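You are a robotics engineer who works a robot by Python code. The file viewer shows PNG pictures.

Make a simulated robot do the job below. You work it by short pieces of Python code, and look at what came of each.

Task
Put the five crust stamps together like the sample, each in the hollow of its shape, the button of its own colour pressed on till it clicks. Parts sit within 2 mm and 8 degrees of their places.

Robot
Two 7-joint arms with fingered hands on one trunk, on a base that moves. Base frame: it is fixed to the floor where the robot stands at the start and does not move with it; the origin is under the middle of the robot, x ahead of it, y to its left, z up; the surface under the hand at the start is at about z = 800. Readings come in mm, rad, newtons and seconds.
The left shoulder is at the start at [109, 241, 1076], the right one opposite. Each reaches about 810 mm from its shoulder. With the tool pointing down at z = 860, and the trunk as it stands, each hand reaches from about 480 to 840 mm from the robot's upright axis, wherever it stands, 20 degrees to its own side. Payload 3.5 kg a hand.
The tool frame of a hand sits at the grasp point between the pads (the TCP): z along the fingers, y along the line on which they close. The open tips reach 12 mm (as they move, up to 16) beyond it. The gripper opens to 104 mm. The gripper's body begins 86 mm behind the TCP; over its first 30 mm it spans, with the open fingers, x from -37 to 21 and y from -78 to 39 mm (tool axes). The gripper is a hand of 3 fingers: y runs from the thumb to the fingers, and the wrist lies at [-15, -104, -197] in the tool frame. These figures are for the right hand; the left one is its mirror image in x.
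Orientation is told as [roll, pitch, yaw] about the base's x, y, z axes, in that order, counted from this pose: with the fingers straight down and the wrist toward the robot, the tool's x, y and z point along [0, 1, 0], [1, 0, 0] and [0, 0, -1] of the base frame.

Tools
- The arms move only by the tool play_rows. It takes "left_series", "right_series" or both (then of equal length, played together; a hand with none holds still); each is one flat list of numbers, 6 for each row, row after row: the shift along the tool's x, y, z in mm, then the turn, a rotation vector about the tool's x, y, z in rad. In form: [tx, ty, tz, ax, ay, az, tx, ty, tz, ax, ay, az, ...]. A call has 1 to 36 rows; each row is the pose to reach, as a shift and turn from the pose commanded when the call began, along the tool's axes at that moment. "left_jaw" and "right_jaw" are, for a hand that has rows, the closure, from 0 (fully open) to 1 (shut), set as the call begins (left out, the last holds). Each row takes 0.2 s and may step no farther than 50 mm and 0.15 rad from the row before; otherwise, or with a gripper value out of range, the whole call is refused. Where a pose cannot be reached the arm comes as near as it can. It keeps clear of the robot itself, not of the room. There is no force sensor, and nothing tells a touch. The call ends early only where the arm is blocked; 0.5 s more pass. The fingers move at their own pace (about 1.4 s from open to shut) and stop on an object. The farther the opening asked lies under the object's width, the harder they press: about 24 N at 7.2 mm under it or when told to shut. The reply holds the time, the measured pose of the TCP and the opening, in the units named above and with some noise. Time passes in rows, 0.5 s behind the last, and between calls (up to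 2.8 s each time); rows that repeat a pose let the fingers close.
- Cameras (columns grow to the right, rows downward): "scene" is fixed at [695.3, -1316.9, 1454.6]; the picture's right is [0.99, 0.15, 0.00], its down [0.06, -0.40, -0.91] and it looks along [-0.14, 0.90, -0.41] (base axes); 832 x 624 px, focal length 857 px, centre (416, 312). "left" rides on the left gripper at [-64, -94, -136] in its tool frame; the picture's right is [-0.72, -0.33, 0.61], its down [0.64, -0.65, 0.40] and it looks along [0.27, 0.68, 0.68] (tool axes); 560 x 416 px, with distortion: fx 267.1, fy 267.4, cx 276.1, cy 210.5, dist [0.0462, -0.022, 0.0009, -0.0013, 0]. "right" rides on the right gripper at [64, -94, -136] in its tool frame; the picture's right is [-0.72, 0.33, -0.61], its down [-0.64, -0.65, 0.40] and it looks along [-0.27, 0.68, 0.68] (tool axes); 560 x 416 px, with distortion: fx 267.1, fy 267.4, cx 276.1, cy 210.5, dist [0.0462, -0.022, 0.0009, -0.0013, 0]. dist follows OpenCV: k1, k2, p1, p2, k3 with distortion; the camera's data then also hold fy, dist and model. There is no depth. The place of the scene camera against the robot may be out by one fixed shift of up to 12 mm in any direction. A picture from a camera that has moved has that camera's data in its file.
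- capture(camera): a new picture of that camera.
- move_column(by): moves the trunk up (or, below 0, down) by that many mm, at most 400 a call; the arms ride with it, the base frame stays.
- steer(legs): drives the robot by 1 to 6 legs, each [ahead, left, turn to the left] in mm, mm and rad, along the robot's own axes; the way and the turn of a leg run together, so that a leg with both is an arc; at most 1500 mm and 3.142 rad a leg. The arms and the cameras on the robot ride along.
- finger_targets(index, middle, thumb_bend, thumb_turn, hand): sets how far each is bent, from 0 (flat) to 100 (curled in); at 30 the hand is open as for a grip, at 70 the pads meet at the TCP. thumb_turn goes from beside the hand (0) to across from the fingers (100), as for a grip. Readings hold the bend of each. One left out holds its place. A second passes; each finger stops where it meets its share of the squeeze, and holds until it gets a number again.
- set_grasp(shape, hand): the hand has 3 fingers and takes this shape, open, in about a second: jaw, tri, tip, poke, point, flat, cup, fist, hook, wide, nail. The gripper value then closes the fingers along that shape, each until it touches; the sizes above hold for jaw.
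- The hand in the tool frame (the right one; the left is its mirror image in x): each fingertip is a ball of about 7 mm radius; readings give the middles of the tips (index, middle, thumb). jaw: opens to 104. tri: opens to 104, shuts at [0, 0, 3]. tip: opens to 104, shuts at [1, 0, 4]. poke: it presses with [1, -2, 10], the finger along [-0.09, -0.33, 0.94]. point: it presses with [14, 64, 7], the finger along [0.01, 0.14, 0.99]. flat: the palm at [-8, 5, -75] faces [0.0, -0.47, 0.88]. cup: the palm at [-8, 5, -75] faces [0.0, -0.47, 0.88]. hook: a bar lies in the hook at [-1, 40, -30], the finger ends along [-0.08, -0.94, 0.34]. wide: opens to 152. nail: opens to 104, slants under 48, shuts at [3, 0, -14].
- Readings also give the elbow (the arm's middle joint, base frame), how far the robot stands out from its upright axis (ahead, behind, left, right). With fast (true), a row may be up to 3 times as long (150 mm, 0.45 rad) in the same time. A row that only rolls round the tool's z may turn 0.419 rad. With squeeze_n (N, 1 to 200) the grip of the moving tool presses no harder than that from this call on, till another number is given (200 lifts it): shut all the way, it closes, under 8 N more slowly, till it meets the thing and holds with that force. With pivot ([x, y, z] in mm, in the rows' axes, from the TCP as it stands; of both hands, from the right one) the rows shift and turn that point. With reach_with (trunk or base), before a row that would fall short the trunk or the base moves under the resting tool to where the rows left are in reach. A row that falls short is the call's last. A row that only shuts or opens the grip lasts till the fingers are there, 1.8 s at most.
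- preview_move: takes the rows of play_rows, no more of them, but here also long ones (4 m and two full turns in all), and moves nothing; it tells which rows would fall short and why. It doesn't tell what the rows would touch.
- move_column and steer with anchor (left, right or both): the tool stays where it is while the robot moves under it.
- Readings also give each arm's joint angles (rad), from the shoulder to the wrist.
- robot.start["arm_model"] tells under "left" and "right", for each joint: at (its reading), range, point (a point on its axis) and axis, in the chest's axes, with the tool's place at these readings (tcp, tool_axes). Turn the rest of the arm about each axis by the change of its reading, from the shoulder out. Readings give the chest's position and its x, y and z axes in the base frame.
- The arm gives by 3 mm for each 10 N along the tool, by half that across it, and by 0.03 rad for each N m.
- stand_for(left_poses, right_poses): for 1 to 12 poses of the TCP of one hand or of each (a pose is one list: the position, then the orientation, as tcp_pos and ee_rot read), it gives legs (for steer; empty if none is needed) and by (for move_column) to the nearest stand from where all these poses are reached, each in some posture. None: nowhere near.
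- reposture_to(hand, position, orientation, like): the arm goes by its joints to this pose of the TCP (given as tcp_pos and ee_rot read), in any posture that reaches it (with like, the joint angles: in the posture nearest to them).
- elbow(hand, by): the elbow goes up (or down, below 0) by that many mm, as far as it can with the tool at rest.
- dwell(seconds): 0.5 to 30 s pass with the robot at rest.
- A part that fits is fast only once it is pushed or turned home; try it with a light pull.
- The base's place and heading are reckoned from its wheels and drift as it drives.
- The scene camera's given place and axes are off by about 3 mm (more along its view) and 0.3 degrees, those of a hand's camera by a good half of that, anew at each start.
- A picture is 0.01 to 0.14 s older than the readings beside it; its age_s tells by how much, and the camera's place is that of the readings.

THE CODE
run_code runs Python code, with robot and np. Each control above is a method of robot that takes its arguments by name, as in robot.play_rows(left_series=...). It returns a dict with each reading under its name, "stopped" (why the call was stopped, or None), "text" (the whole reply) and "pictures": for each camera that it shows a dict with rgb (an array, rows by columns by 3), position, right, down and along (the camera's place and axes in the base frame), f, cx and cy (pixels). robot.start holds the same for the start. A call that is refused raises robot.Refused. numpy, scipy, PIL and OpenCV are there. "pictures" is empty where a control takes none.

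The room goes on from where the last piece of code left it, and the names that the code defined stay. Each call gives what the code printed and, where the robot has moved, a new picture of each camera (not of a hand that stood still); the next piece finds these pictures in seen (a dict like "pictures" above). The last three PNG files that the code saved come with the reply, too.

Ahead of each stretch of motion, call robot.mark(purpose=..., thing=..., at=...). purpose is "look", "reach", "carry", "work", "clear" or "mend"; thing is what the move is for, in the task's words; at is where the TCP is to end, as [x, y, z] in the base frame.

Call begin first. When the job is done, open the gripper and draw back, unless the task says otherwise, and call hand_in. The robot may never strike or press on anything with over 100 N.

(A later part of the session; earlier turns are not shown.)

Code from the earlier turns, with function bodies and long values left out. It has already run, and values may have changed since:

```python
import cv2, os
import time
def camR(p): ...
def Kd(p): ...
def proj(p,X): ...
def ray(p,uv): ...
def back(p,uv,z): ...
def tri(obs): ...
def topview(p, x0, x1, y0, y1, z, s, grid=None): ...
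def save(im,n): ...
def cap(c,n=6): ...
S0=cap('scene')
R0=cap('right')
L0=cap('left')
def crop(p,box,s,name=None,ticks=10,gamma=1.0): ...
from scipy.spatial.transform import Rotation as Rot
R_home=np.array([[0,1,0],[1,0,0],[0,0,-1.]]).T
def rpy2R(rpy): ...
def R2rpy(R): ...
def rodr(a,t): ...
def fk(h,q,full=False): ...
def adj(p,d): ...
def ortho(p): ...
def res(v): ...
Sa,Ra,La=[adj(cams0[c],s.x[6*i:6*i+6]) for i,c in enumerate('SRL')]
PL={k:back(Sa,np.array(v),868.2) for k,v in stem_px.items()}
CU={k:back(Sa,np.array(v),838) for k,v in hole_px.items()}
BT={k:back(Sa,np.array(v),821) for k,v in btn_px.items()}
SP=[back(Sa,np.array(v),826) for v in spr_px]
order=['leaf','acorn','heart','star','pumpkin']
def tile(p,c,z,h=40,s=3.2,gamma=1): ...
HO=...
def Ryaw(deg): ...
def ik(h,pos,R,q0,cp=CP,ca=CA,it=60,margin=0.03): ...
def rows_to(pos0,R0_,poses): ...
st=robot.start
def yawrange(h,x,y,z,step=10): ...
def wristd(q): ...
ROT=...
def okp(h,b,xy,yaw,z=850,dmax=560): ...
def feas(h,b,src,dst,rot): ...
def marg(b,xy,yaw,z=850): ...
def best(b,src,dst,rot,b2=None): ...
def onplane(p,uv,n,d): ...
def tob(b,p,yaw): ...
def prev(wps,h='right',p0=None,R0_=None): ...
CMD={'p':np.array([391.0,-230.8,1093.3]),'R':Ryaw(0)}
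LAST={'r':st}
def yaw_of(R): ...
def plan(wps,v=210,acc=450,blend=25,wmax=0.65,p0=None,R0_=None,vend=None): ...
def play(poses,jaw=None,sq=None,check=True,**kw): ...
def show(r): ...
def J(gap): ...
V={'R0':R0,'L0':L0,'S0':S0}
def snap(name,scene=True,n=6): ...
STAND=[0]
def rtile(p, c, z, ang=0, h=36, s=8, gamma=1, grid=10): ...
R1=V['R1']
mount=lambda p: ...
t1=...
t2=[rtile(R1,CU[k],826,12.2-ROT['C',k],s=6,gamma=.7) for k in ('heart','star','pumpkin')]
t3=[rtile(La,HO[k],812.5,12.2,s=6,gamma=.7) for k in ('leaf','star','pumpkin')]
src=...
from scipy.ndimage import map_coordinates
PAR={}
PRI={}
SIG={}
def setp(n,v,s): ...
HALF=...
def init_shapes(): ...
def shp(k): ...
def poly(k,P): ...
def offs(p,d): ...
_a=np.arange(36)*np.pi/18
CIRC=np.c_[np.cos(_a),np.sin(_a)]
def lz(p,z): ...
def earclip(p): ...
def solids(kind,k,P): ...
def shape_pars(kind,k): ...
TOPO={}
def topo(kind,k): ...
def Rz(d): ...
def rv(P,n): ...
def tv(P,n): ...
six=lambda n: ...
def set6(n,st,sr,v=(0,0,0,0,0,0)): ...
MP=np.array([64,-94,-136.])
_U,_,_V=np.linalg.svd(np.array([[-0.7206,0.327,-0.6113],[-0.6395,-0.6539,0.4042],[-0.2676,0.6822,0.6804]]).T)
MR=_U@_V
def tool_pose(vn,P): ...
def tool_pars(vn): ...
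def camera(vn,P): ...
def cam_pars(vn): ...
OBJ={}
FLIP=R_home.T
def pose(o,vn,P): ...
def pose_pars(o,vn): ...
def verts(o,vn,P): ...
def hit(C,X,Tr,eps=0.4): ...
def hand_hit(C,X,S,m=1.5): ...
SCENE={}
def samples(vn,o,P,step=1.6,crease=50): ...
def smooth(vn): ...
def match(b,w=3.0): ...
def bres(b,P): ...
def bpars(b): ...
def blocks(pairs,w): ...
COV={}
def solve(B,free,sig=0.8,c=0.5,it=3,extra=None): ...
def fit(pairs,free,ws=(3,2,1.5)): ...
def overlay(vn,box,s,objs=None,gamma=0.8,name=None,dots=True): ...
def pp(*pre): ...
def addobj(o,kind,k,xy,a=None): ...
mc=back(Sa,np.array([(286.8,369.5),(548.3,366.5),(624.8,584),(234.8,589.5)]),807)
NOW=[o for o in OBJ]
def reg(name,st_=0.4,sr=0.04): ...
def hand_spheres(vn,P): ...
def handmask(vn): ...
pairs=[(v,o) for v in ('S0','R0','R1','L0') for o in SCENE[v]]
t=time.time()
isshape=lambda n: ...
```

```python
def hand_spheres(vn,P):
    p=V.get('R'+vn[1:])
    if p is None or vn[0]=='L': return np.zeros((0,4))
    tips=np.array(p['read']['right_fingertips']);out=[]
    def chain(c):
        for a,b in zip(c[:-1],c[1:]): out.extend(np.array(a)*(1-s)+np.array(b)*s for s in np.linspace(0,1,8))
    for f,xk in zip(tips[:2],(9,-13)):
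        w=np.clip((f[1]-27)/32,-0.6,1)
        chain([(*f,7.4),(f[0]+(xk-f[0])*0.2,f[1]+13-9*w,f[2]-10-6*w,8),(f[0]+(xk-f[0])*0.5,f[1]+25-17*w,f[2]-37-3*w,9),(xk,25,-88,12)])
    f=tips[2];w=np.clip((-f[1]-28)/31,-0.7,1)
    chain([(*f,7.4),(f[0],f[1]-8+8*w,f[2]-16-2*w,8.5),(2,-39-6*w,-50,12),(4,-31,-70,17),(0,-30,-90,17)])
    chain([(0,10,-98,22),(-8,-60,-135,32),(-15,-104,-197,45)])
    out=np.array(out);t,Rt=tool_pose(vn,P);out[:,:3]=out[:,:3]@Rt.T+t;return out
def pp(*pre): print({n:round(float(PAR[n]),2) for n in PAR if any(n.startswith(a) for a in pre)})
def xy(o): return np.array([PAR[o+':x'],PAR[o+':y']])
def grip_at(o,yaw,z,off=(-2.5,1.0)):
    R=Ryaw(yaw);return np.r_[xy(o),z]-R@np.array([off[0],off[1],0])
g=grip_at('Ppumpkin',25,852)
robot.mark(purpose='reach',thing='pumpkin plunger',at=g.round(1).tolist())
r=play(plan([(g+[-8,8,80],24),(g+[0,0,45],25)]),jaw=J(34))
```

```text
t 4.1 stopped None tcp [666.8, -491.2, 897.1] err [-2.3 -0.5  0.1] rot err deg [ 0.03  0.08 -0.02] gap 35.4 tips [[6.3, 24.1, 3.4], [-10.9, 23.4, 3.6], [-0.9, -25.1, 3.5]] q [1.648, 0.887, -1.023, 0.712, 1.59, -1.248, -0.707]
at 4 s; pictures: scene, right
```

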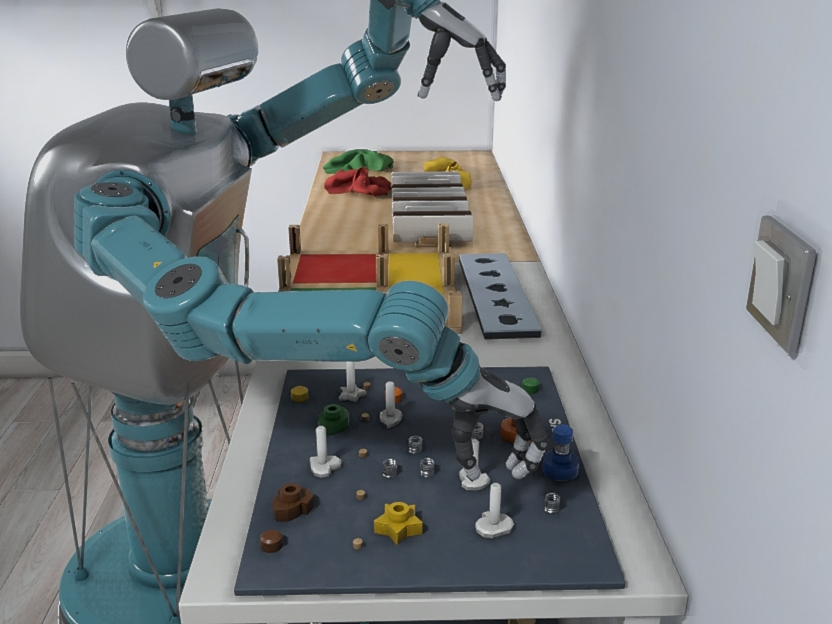

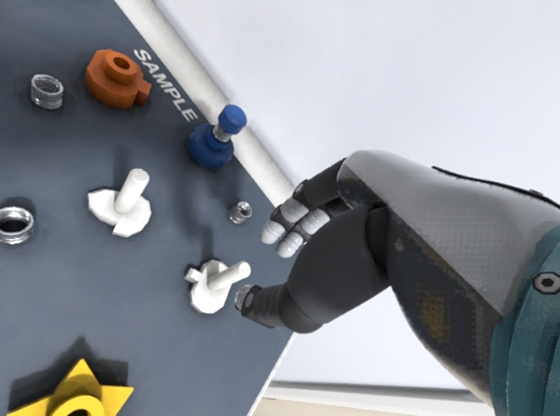

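```python
def look(name,objs=None,scene=True,ws=(3,2,1.5),free=None):
    snap(name,scene);reg(name)
    vn='R'+name;pairs=[(vn,o) for o in (objs or SCENE[vn])]
    r,B=fit(pairs,free or (lambda n:n.startswith('v'+name+':')),ws);t,Rt=tool_pose(vn,PAR)
    print('fit',r,'tool',t.round(1),'minus cmd',(t-CMD['p']).round(1),'rpy',np.degrees(R2rpy(Rt)).round(2));pp('v'+name+':')
    return B
look('2')
ALL=[(v,o) for v in ('S0','R0','R1','L0','R2') for o in SCENE[v]]
SIG['p.ct']=0;PAR['p.ct']=1.2;SIG['p.cs']=0;PAR['p.cs']=1.5
print(fit(ALL,lambda n:True,ws=(2,1.5))[0]);pp('mt','sc','v','z','tray','Ppump');pp('p.','c.','s.','b.')
t,Rt=tool_pose('R2',PAR);print(t,'stem in tool',Rt.T@(np.r_[xy('Ppumpkin'),848]-t))
overlay('R2',(0,100,340,416),3.5,name='a.png');crop(V['R2'],(180,220,300,330),9,'b.png');
```

```text
cam in cmd frame [  63.6  -97.4 -136.4] rot [ 0.13  0.03 -0.03]
fit 0.43 tool [ 667.1 -494.5  897.3] minus cmd [-2.1 -3.7  0.3] rpy [1.000e-02 1.000e-01 2.498e+01]
{'v2:x': 1.12, 'v2:y': -1.87, 'v2:z': 0.13, 'v2:rx': -0.01, 'v2:ry': -0.04, 'v2:rz': -0.05}
0.26
{'zmat': 809.49, 'ztray': 817.23, 'tray:x': 624.52, 'tray:y': 228.95, 'tray:a': 12.62, 'tray:pitch': 74.28, 'mt:x': -0.55, 'mt:y': -0.78, 'mt:z': -0.09, 'mt:rx': -0.08, 'mt:ry': -0.12, 'mt:rz': 0.02, 'sc:x': 7.12, 'sc:y': 5.48, 'sc:z': -3.24, 'sc:rx': -0.03, 'sc:ry': 0.04, 'sc:rz': -0.16, 'Ppumpkin:x': 669.79, 'Ppumpkin:y': -491.02, 'Ppumpkin:a': 123.12, 'v0:x': 0.19, 'v0:y': -0.3, 'v0:z': 0.07, 'v0:rx': -0.03, 'v0:ry': -0.01, 'v0:rz': 0.01, 'v1:x': -0.5, 'v1:y': 0.72, 'v1:z': -0.2, 'v1:rx': 0.0, 'v1:ry': 0.03, 'v1:rz': 0.01, 'v2:x': 0.28, 'v2:y': -0.48, 'v2:z': 0.14, 'v2:rx': 0.02, 'v2:ry': -0.02, 'v2:rz': -0.03}
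{'p.c': 0.23, 'p.cb': 1.46, 'p.z1': 2.74, 'p.z2': 4.98, 'p.ct': 1.2, 'p.h': 8.26, 'p.r': 6.05, 'p.H': 60.13, 'p.cz': 2.14, 'p.cs': 1.5, 'c.w': 3.68, 'c.hb': 16.5, 'c.r': 12.16, 'c.H': 28.55, 'c.ri': 6.17, 's.r': 8.98, 's.H': 17.05, 'b.r': 12.45, 'b.H': 14.69, 'b.cz': 1.63, 'b.c': 1.91}
[ 666.22536202 -493.07200688  897.29582463] stem in tool [ 0.31596712  4.1831779  49.2886595 ]
at 4 s; pictures: a.png, b.png
```

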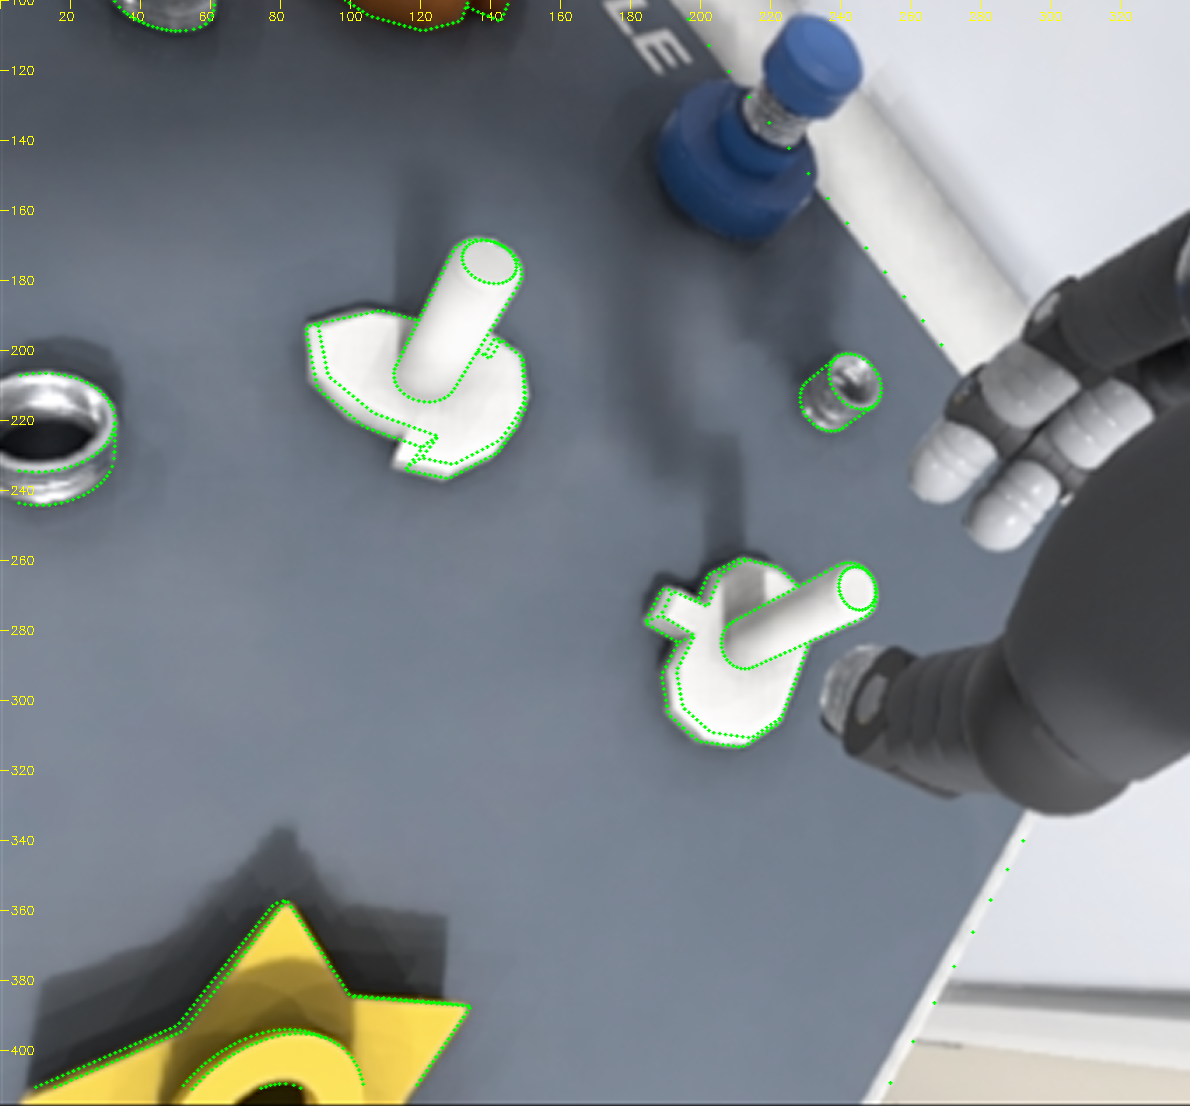

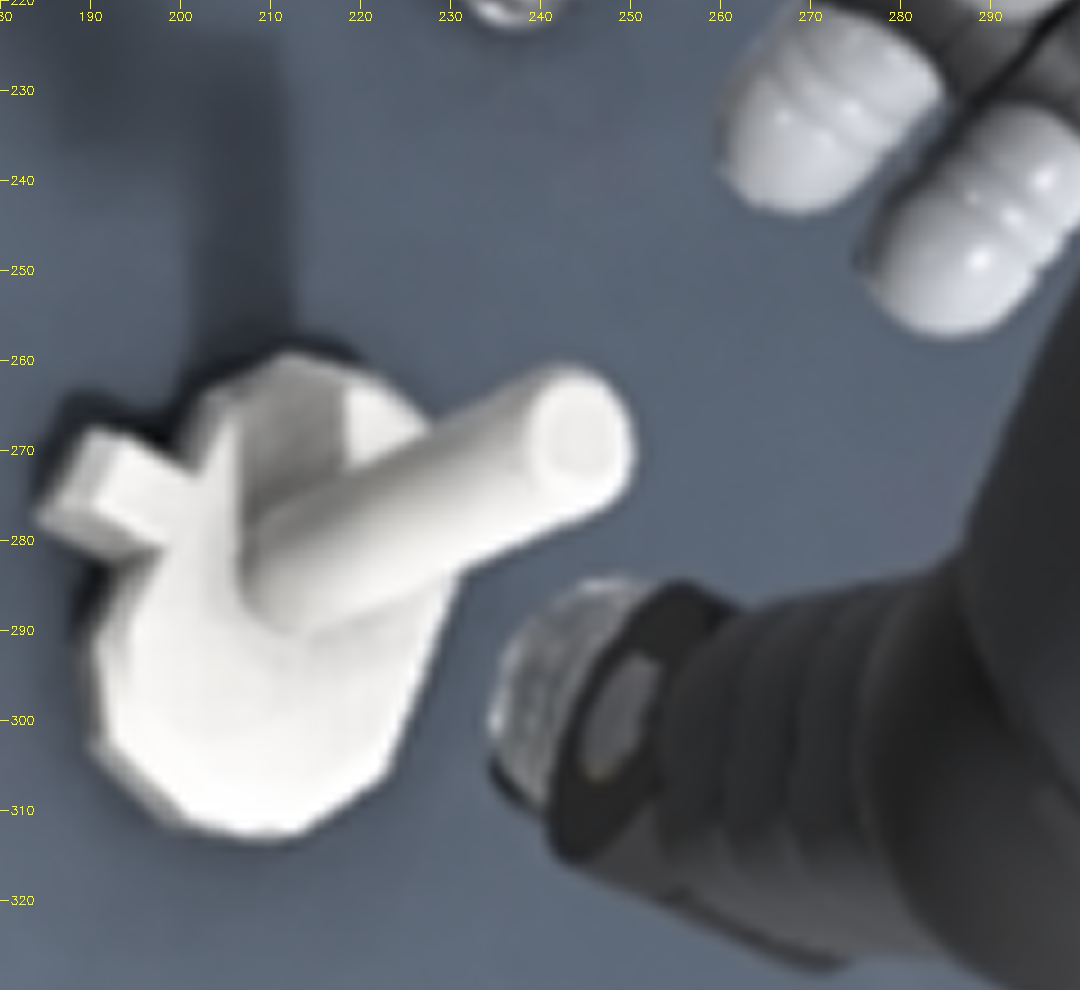

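```python
def tips_ov(vn,box,s,r=7):
    im=crop(V[vn],box,s,gamma=0.8);cam=camera(vn,PAR);t,Rt=tool_pose(vn,PAR)
    for f in V['R'+vn[1:]]['read']['right_fingertips']:
        X=t+Rt@np.array(f);q=(proj(cam,X)-box[:2])*s;rr=r*cam['f']/((X-cam['position'])@cam['along'])*s
        cv2.circle(im,tuple(int(z) for z in q),int(rr),(0,255,0),1,cv2.LINE_AA)
    return im
save(np.vstack([np.hstack([tips_ov(v,(220,210,320,320),6) for v in ('R1','R2')]),np.hstack([tips_ov('S1',(360,320,460,365),6),tips_ov('S2',(450,445,550,490),6)])]),'a.png')
for n in '012':
    p=V['R'+n];rd=p['read'];Rr=rpy2R(rd['right_ee_rot']);print((Rr.T@(p['position']-rd['right_tcp_pos'])).round(2),np.degrees(Rot.from_matrix(Rr.T@camR(p).T@MR.T).as_rotvec()).round(2))
print({n:round(COV[n],2) for n in ['zmat','ztray','tray:pitch']+six('mt:')});pp('m.','t.')
```

```text
[  63.1  -95.3 -137.4] [-0. -0. -0.]
[  63.01  -94.8  -136.01] [-0.19 -0.02  0.08]
[  63.09  -95.25 -136.14] [ 0.07 -0.03 -0.05]
{'zmat': np.float64(1.38), 'ztray': np.float64(1.44), 'tray:pitch': np.float64(0.22), 'mt:x': np.float64(1.04), 'mt:y': np.float64(1.07), 'mt:z': np.float64(1.23), 'mt:rx': np.float64(0.06), 'mt:ry': np.float64(0.05), 'mt:rz': np.float64(0.08)}
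{'t.w': 51.0, 't.l': 191.57, 'm.w': 209.68, 'm.l': 250.88, 'm.h': 6.0}
at 4 s; pictures: a.png
```

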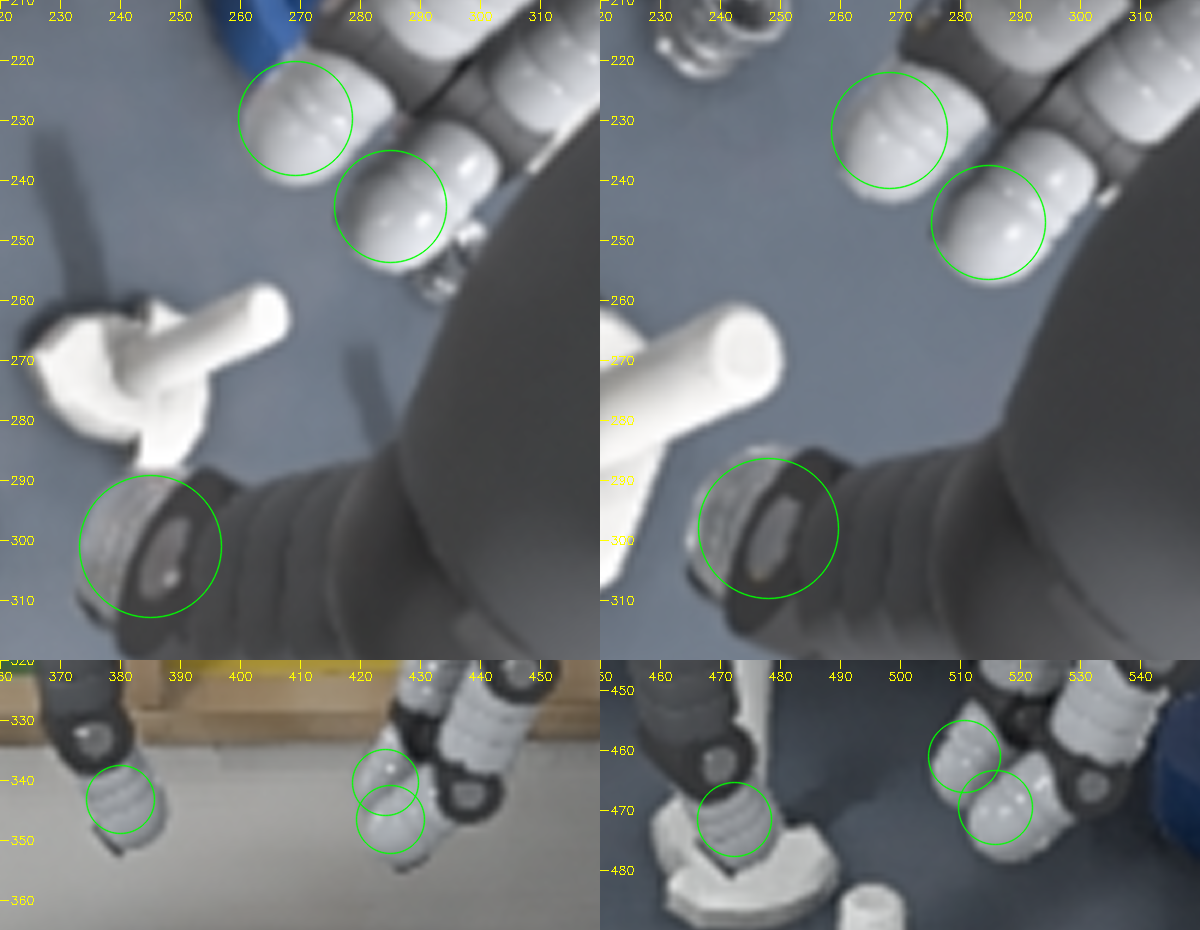

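```python
MP=np.array([63.1,-95.2,-136.4])
for n,v in zip(six('mt:')[:3],(1.1,-1.3,-1.7)): PAR[n]=PRI[n]=v;SIG[n]=0.4
for n in '012':
    for a in 'xyz':SIG['v'+n+':'+a]=0.6
for n in PAR:
    if n[0] in 'PCBSGM' and n[-2:] in(':x',':y'):SIG[n]=30
SIG['zmat']=SIG['ztray']=30
print(fit(ALL,lambda n:True,ws=(3,2,1.5))[0]);pp('mt','sc','v','z','tray','Ppump');pp('p.','c.','s.','b.','m.','t.')
t,Rt=tool_pose('R2',PAR);print(t,'stem in tool',Rt.T@(np.r_[xy('Ppumpkin'),848]-t))
save(np.vstack([np.hstack([tips_ov(v,(220,210,320,320),6) for v in ('R1','R2')]),np.hstack([tips_ov('S1',(360,320,460,365),6),tips_ov('S2',(450,445,550,490),6)])]),'a.png')
```

```text
0.28
{'zmat': 810.88, 'ztray': 818.74, 'tray:x': 624.01, 'tray:y': 229.7, 'tray:a': 12.59, 'tray:pitch': 74.21, 'mt:x': 1.01, 'mt:y': -1.33, 'mt:z': -1.68, 'mt:rx': -0.08, 'mt:ry': -0.14, 'mt:rz': 0.06, 'sc:x': 5.41, 'sc:y': 6.69, 'sc:z': -1.15, 'sc:rx': -0.05, 'sc:ry': 0.01, 'sc:rz': -0.19, 'Ppumpkin:x': 668.91, 'Ppumpkin:y': -490.08, 'Ppumpkin:a': 122.55, 'v0:x': 0.13, 'v0:y': -0.44, 'v0:z': -0.11, 'v0:rx': -0.02, 'v0:ry': 0.0, 'v0:rz': 0.02, 'v1:x': -0.55, 'v1:y': 0.76, 'v1:z': -0.22, 'v1:rx': -0.01, 'v1:ry': 0.02, 'v1:rz': 0.01, 'v2:x': 0.39, 'v2:y': -0.52, 'v2:z': 0.29, 'v2:rx': 0.02, 'v2:ry': -0.02, 'v2:rz': -0.03}
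{'p.c': 0.03, 'p.cb': 2.02, 'p.z1': 2.02, 'p.z2': 2.62, 'p.ct': 1.2, 'p.h': 8.26, 'p.r': 6.05, 'p.H': 60.3, 'p.cz': 2.18, 'p.cs': 1.5, 'c.w': 3.66, 'c.hb': 16.67, 'c.r': 12.15, 'c.H': 28.73, 'c.ri': 6.17, 's.r': 8.76, 's.H': 17.58, 'b.r': 12.42, 'b.H': 14.8, 'b.cz': 1.62, 'b.c': 1.92, 't.w': 50.98, 't.l': 195.23, 'm.w': 209.83, 'm.l': 250.7, 'm.h': 6.0}
[ 667.04245591 -491.78167579  897.03964667] stem in tool [ 0.71680063  2.50244711 49.03588648]
at 4 s; pictures: a.png
```

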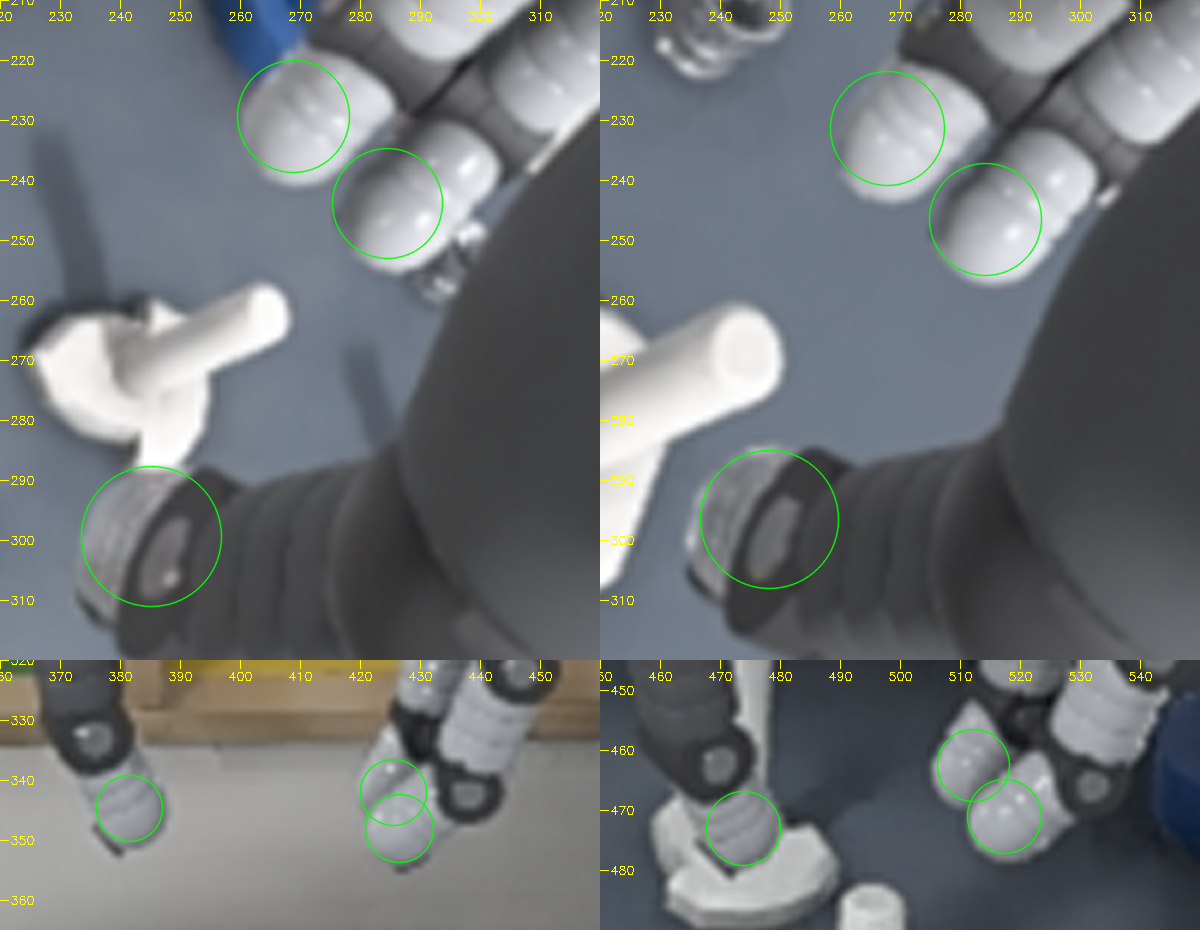

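```python
def offset(name):
    t,Rt=tool_pose('R'+name,PAR);c=V['R'+name]['cmd'];return t-c[0],Rt@c[1].T
d,dR=offset('2');print(d)
g=grip_at('Ppumpkin',25,PAR['zmat']+43)-d
r=play(plan([(g+[0,0,25],25),(g,25)],v=90,acc=250,blend=12))
robot.mark(purpose='reach',thing='pumpkin plunger',at=g.round(1).tolist())
def hold(n=1): return [(CMD['p'],CMD['R'])]*n
r=play(hold(1),jaw=1,sq=12,check=False);print(r['right_bend'])
```

```text
[-2.1038392  -1.03496738  0.03964667]
t 5.4 stopped None tcp [669.0, -488.8, 852.7] err [-0.1 -1.6 -1.1] rot err deg [-0.02  0.18 -0.02] gap 35.4 tips [[6.3, 24.1, 3.4], [-10.9, 23.4, 3.6], [-0.9, -25.1, 3.5]] q [1.552, 0.873, -1.0, 0.707, 1.602, -1.171, -0.737]
t 7.4 stopped None tcp [669.0, -488.9, 852.6] err [-0.1 -1.7 -1.2] rot err deg [ 0.06  0.15 -0.08] gap 6.7 tips [[6.2, 9.2, 4.1], [-11.2, 5.4, 2.9], [-0.1, -10.8, 1.5]] q [1.552, 0.874, -1.0, 0.707, 1.602, -1.169, -0.737]
[69.0, 71.0, 66.0, 100.0]
at 7 s; pictures: scene, right
```

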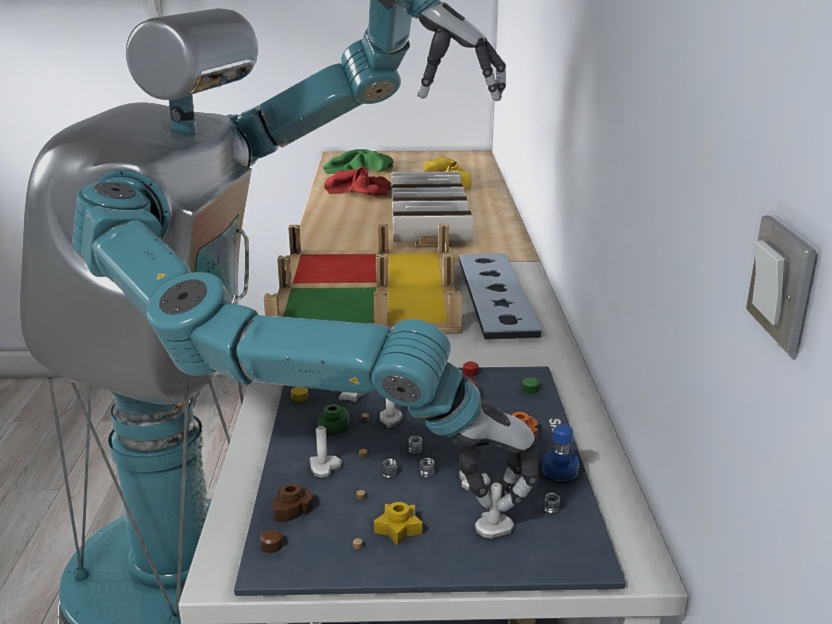

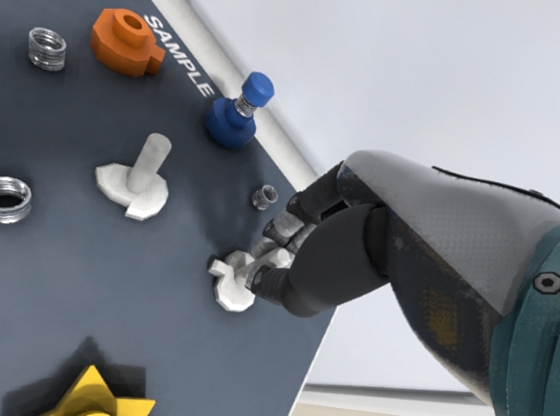

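```python
def grab(o,name,st_=2,sr=(3,3,5)):
    """make a held copy of mat object o, as it stands relative to the tool in view name"""
    t,Rt=tool_pose('R'+name,PAR);p,R=pose(o,None,PAR);F=Rt@FLIP;h='h'+o+name
    Rl=F.T@R;a=np.degrees(np.arctan2(Rl[1,0],Rl[0,0]));tl=np.degrees(Rot.from_matrix(Rl@Rz(a).T).as_rotvec())
    OBJ[h]=OBJ[o][:2]+('held',);set6(h+':',st_,sr if OBJ[o][0] in 'PC' else (sr[0],sr[1],0),np.r_[F.T@(p-t),tl[:2],a]);return h
NOW.remove('Ppumpkin');look('3')
h=grab('Ppumpkin','3');pp(h)
for c in 'RS':SCENE[c+'3'].append(h)
print(fit([('R3',h),('S3',h)],lambda n:n.startswith(h))[0]);pp(h);print({n:round(COV[n],2) for n in six(h+':')})
save(np.hstack([overlay('R3',(190,215,310,335),6),overlay('S3',(455,465,545,555),8)]),'a.png')
save(np.hstack([crop(V['R3'],(190,215,310,335),6),crop(V['S3'],(455,465,545,555),8)]),'b.png')
```

```text
cam in cmd frame [  62.1  -96.  -137. ] rot [ 0.03 -0.15  0.06]
fit 0.36 tool [ 669.3 -488.6  853.8] minus cmd [ 0.2 -1.4 -0. ] rpy [-1.300e-01  2.000e-02  2.491e+01]
{'v3:x': 0.47, 'v3:y': 0.34, 'v3:z': -0.71, 'v3:rx': 0.02, 'v3:ry': -0.01, 'v3:rz': -0.03}
{'hPpumpkin3:x': -0.95, 'hPpumpkin3:y': -1.1, 'hPpumpkin3:z': -42.92, 'hPpumpkin3:rx': 0.13, 'hPpumpkin3:ry': -0.02, 'hPpumpkin3:rz': 97.64}
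0.35
{'hPpumpkin3:x': -1.42, 'hPpumpkin3:y': -2.61, 'hPpumpkin3:z': -42.31, 'hPpumpkin3:rx': -1.26, 'hPpumpkin3:ry': 1.03, 'hPpumpkin3:rz': 97.97}
{'hPpumpkin3:x': np.float64(0.13), 'hPpumpkin3:y': np.float64(0.12), 'hPpumpkin3:z': np.float64(0.15), 'hPpumpkin3:rx': np.float64(0.24), 'hPpumpkin3:ry': np.float64(0.24), 'hPpumpkin3:rz': np.float64(0.43)}
at 7 s; pictures: a.png, b.png
```

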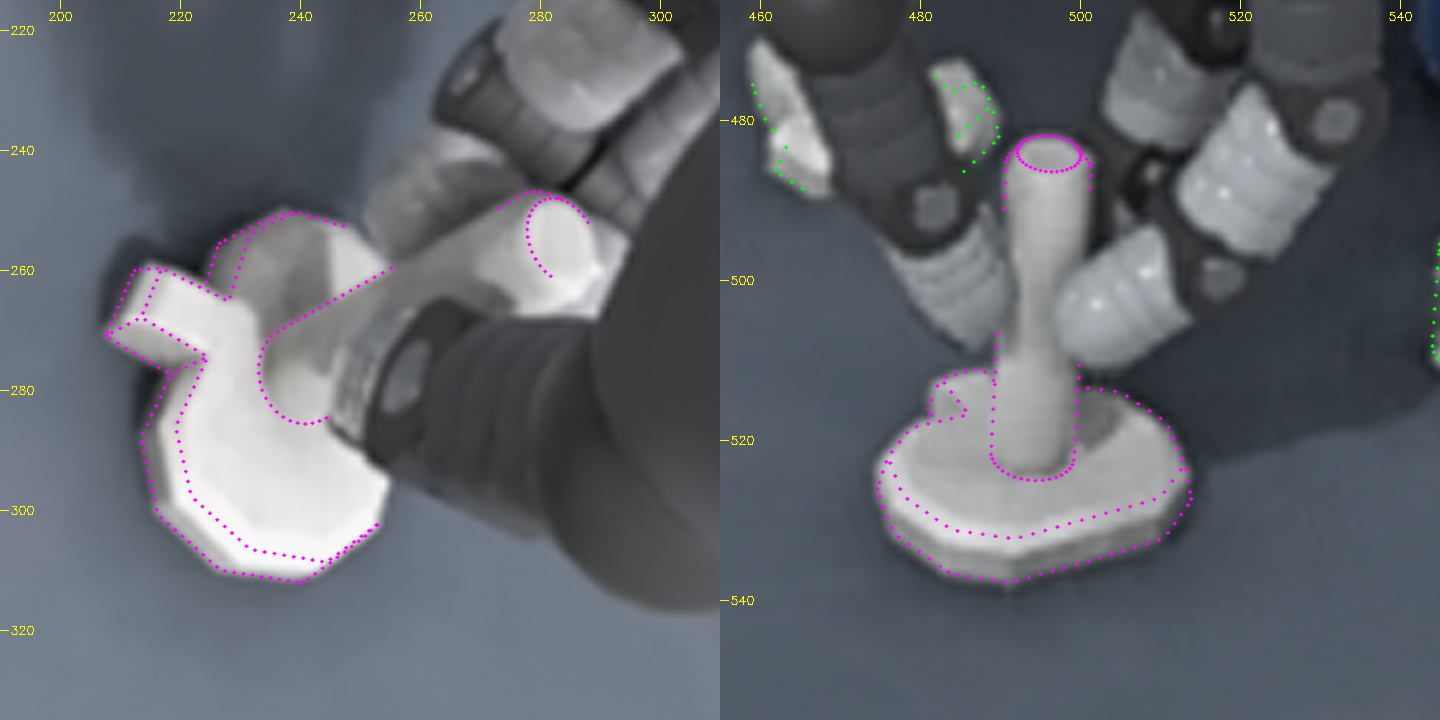

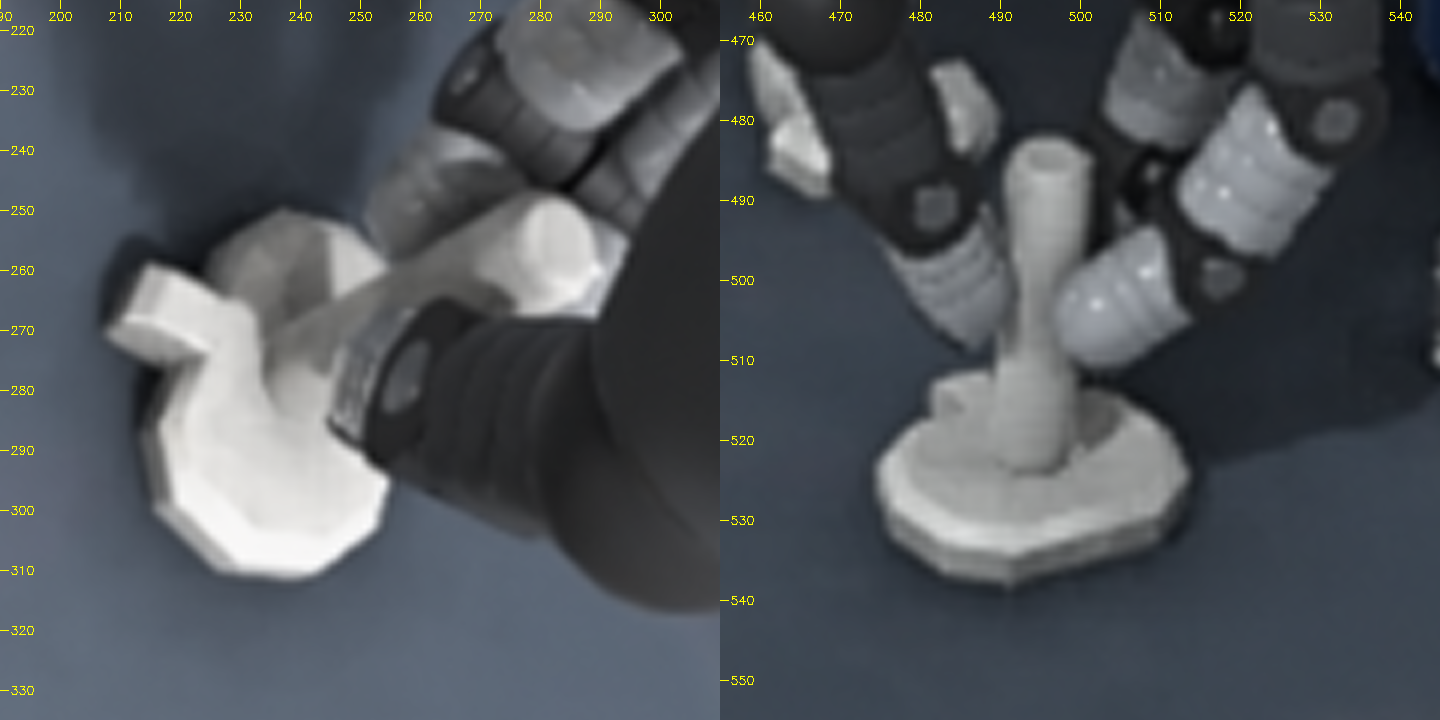

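```python
SC=camera('S0',PAR)
print(proj(SC,L0['position']),proj(SC,V['R1']['position']),proj(SC,V['R3']['position']))
crop(V['S3'],(330,0,520,110),6,'a.png')
zt=PAR['zmat']-6
W=back(SC,np.array([(687,595.),(540,262.),(600,400)]),zt);print(W.round(1))
save(topview(camera('L0',PAR),600,820,-200,450,zt,2,50),'b.png')
for n,v,s_ in (('p.ct',2.5,0.3),('p.z1',2,0.2),('p.z2',4.8,0.3),('p.h',7.5,0.3),('p.cb',1.8,0.2),('p.c',0.4,0.3)): setp(n,v,s_)
ALL=[(v,o) for v in ('S0','R0','R1','L0','R2','R3','S3') for o in SCENE[v] if v!='S3' or o==h]
print(fit(ALL,lambda n:True,ws=(2,1.5))[0]);pp('mt','sc','v','z','tray',h);pp('p.','c.','s.','b.','m.','t.')
```

```text
[393.48766618   6.62994965] [321.30055866 223.58468253] [400.05214898 377.982243  ]
[[ 880.  -565.   804.9]
 [ 706.5  417.8  804.9]
 [ 806.7 -157.9  804.9]]
0.27
{'zmat': 811.67, 'ztray': 819.41, 'tray:x': 623.92, 'tray:y': 228.85, 'tray:a': 12.58, 'tray:pitch': 74.14, 'mt:x': 1.06, 'mt:y': -1.25, 'mt:z': -1.63, 'mt:rx': -0.08, 'mt:ry': -0.13, 'mt:rz': 0.11, 'sc:x': 5.37, 'sc:y': 7.1, 'sc:z': -1.39, 'sc:rx': -0.05, 'sc:ry': 0.06, 'sc:rz': -0.21, 'v0:x': 0.17, 'v0:y': -0.64, 'v0:z': 0.03, 'v0:rx': -0.03, 'v0:ry': -0.0, 'v0:rz': 0.02, 'v1:x': -0.62, 'v1:y': 0.62, 'v1:z': 0.06, 'v1:rx': -0.01, 'v1:ry': 0.03, 'v1:rz': 0.01, 'v2:x': 0.08, 'v2:y': -0.63, 'v2:z': 0.65, 'v2:rx': 0.02, 'v2:ry': -0.01, 'v2:rz': -0.02, 'v3:x': 0.16, 'v3:y': 0.21, 'v3:z': -0.35, 'v3:rx': 0.02, 'v3:ry': -0.0, 'v3:rz': -0.02, 'hPpumpkin3:x': -1.57, 'hPpumpkin3:y': -2.39, 'hPpumpkin3:z': -41.98, 'hPpumpkin3:rx': -1.05, 'hPpumpkin3:ry': 1.19, 'hPpumpkin3:rz': 97.57}
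{'p.c': 0.28, 'p.cb': 1.57, 'p.z1': 2.13, 'p.z2': 5.5, 'p.ct': 1.54, 'p.h': 8.26, 'p.r': 6.06, 'p.H': 59.88, 'p.cz': 2.14, 'p.cs': 1.5, 'c.w': 3.64, 'c.hb': 16.36, 'c.r': 12.14, 'c.H': 28.43, 'c.ri': 6.22, 's.r': 9.03, 's.H': 16.75, 'b.r': 12.45, 'b.H': 14.58, 'b.cz': 1.63, 'b.c': 1.93, 't.w': 50.95, 't.l': 195.06, 'm.w': 209.46, 'm.l': 250.55, 'm.h': 6.0}
at 7 s; pictures: a.png, b.png
```

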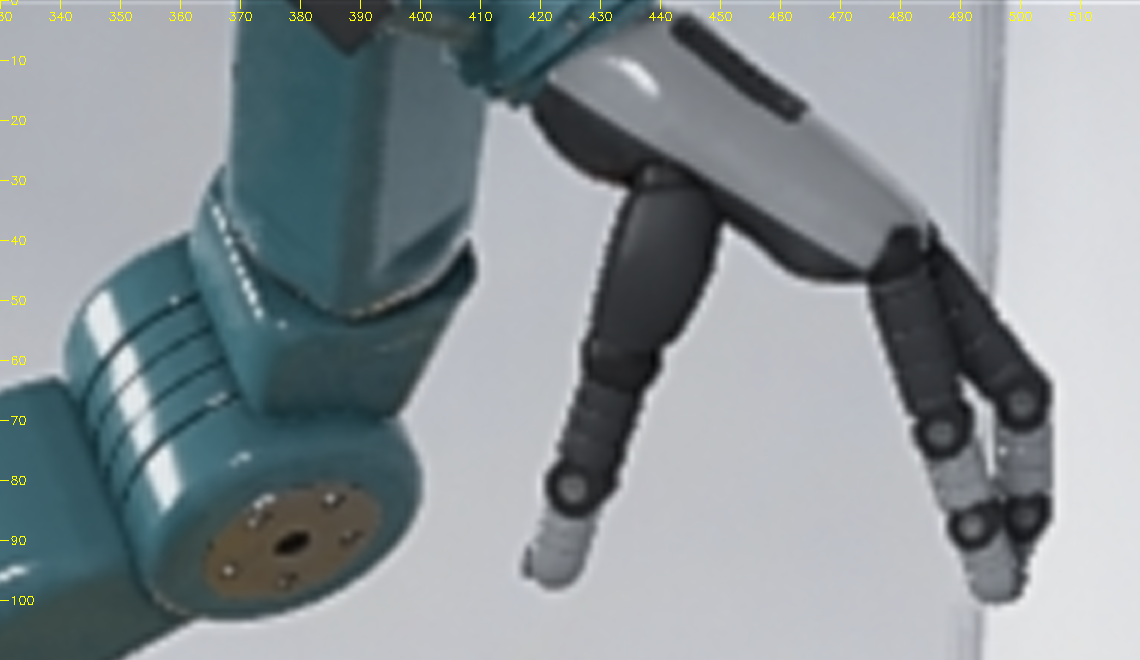

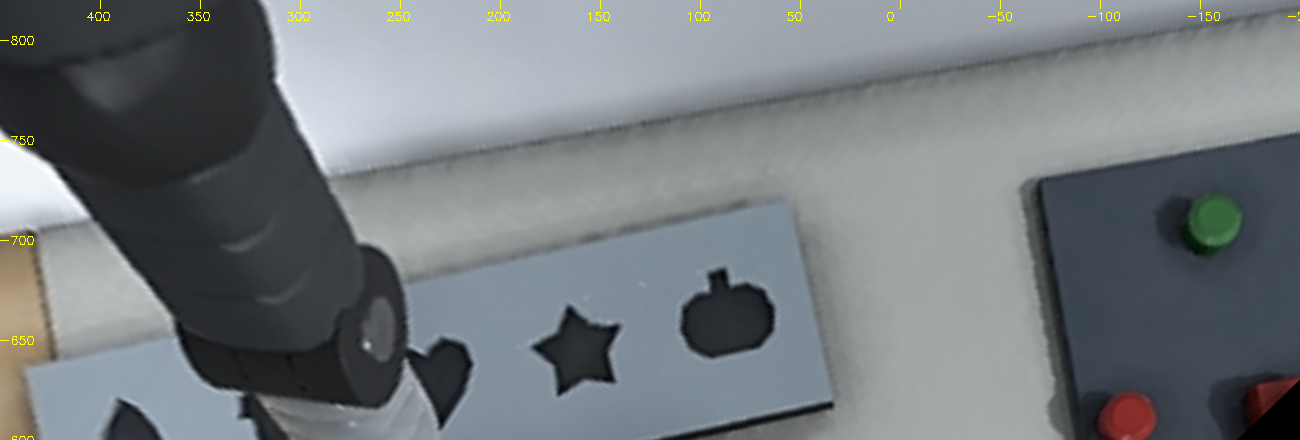

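```python
hP=h
robot.mark(purpose='carry',thing='pumpkin plunger',at=[656,84,860])
p0=CMD['p']
r=play(plan([(p0+[-3,2,60],25),(p0+[-25,35,100],10),((570,-345,955),-70)],blend=30))
r0=r
r=robot.steer(legs=[[4,136,0.40]]);LAST['r']=r;print(r['text'])
```

```text
t 11.3 stopped None tcp [570.8, -345.3, 955.2] err [ 0.8 -0.3  0.2] rot err deg [ 0.11  0.04 -0.19] gap 6.1 tips [[7.0, 8.4, 3.7], [-10.6, 3.7, 3.0], [-0.1, -10.8, 1.5]] q [1.937, 0.853, -1.484, 1.733, 1.068, -2.021, 1.927]
clock: 13.6
left_tcp_pos: [460.7, 431.8, 1210.9]
left_ee_rot: [0.001, 0.001, 0.404]
left_finger_gap: 103.6
left_shape: jaw
left_bend: [30.0, 30.0, 30.0, 97.0]
left_fingertips: [[-6.0, 57.5, 2.9], [11.3, 59.3, 3.7], [0.1, -59.0, 1.4]]
left_joint angles: [2.236, 0.208, -0.965, 1.267, 1.152, -2.009, 0.892]
left_elbow: [213.2, 541.3, 1212.8]
right_tcp_pos: [637.0, 43.0, 955.0]
right_ee_rot: [0.001, 0.002, -0.817]
right_finger_gap: 6.0
right_shape: jaw
right_bend: [70.0, 71.0, 66.0, 100.0]
right_fingertips: [[7.0, 7.5, 4.0], [-10.6, 3.7, 3.0], [1.2, -11.2, 1.8]]
right_joint angles: [1.936, 0.855, -1.484, 1.735, 1.068, -2.019, 1.925]
right_elbow: [452.2, -147.2, 1105.6]
trunk travel left (down, up): [-176.0, 578.0]
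robot x, y, heading: [-25.4, 137.4, 0.404]
stands out: [638.0, 240.0, 357.0, 516.0]
chest position: [58.5, 173.1, 1082.1]
chest axes: [[0.8907, 0.3812, -0.2476], [-0.3935, 0.9193, -0.0001], [0.2276, 0.0975, 0.9689]]
at 14 s; pictures: scene, right, left
```

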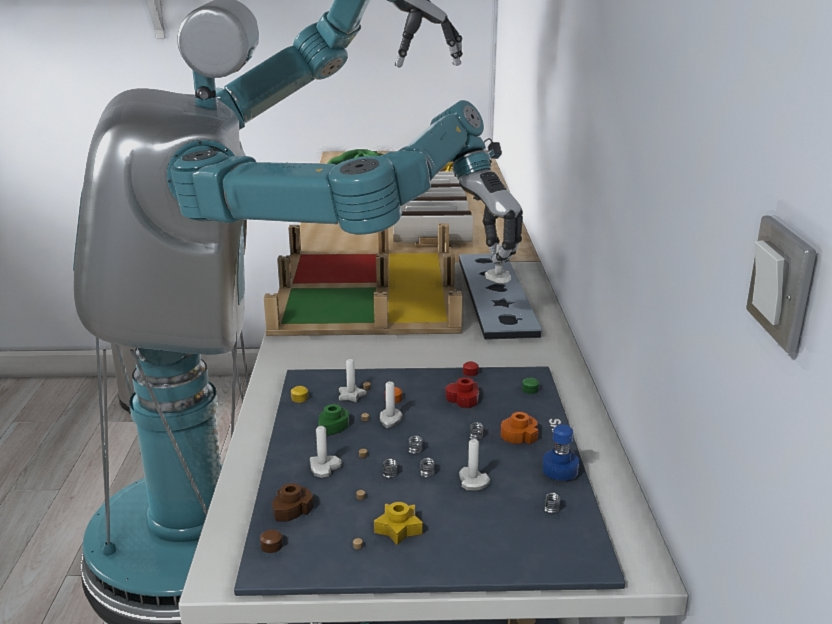

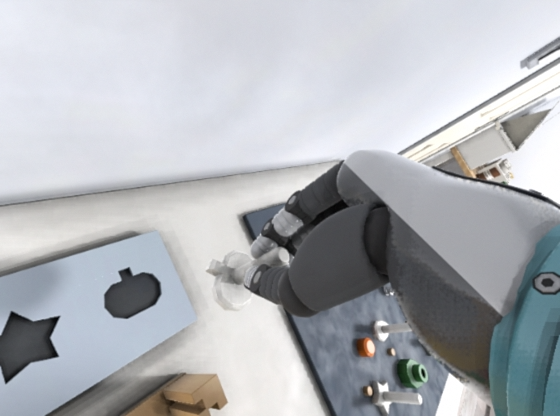

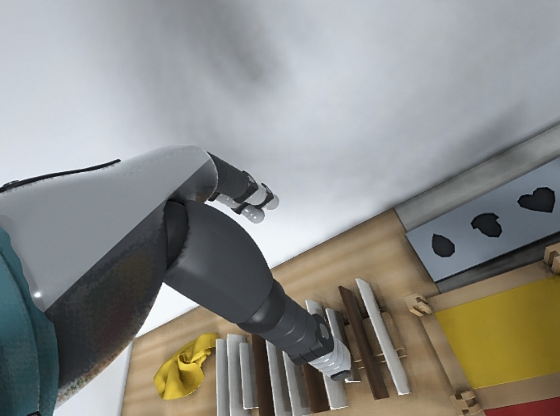

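```python
b0=r0['robot x, y, heading'];b1=LAST['r']['robot x, y, heading'];print(b0,b1)
Rb=Rz(np.degrees(b1[2]-b0[2]));CMD['p']=Rb@(CMD['p']-[b0[0],b0[1],0])+[b1[0],b1[1],0];CMD['R']=Rb@CMD['R'];print(CMD['p'],yaw_of(CMD['R']))
STAND[0]=1;set6('st1:',(10,10,0.3),(0.03,0.03,1))
def reg(name,st_=0.6,sr=0.04):
    set6('v'+name+':',st_,sr)
    for c in 'RS':
        if c+name in V: SCENE[c+name]=list(NOW)
snap('4');reg('4')
L4=ortho(cap('left'));L4.pop('all');V['L4']=L4;set6('lc4:',6,0.6,[PAR[n] for n in six('lc0:')]);SCENE['L4']=['Hleaf','Hacorn','Hheart','T']
def rehold(h,name,st_=1.5,sr=(2,2,3)):
    h2=h.rstrip('0123456789')+name;OBJ[h2]=OBJ[h];set6(h2+':',st_,sr if OBJ[h][0] in 'PC' else (sr[0],sr[1],0),[PAR[n] for n in six(h+':')])
    for c in 'RS':
        if c+name in SCENE:SCENE[c+name].append(h2)
    return h2
h=rehold(hP,'4')
overlay('R4',(0,180,480,416),2.8,name='a.png');overlay('S4',(440,130,560,350),5,name='b.png');overlay('L4',(390,150,560,300),6,name='c.png');
```

```text
[-0.2, 1.6, 0.002] [-25.4, 137.4, 0.404]
[634.95444258  41.52711452 955.        ] -46.967096635740916
cam in cmd frame [  65.7  -94.5 -136.3] rot [-0.02 -0.14 -0.14]
at 14 s; pictures: a.png, b.png, c.png
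```

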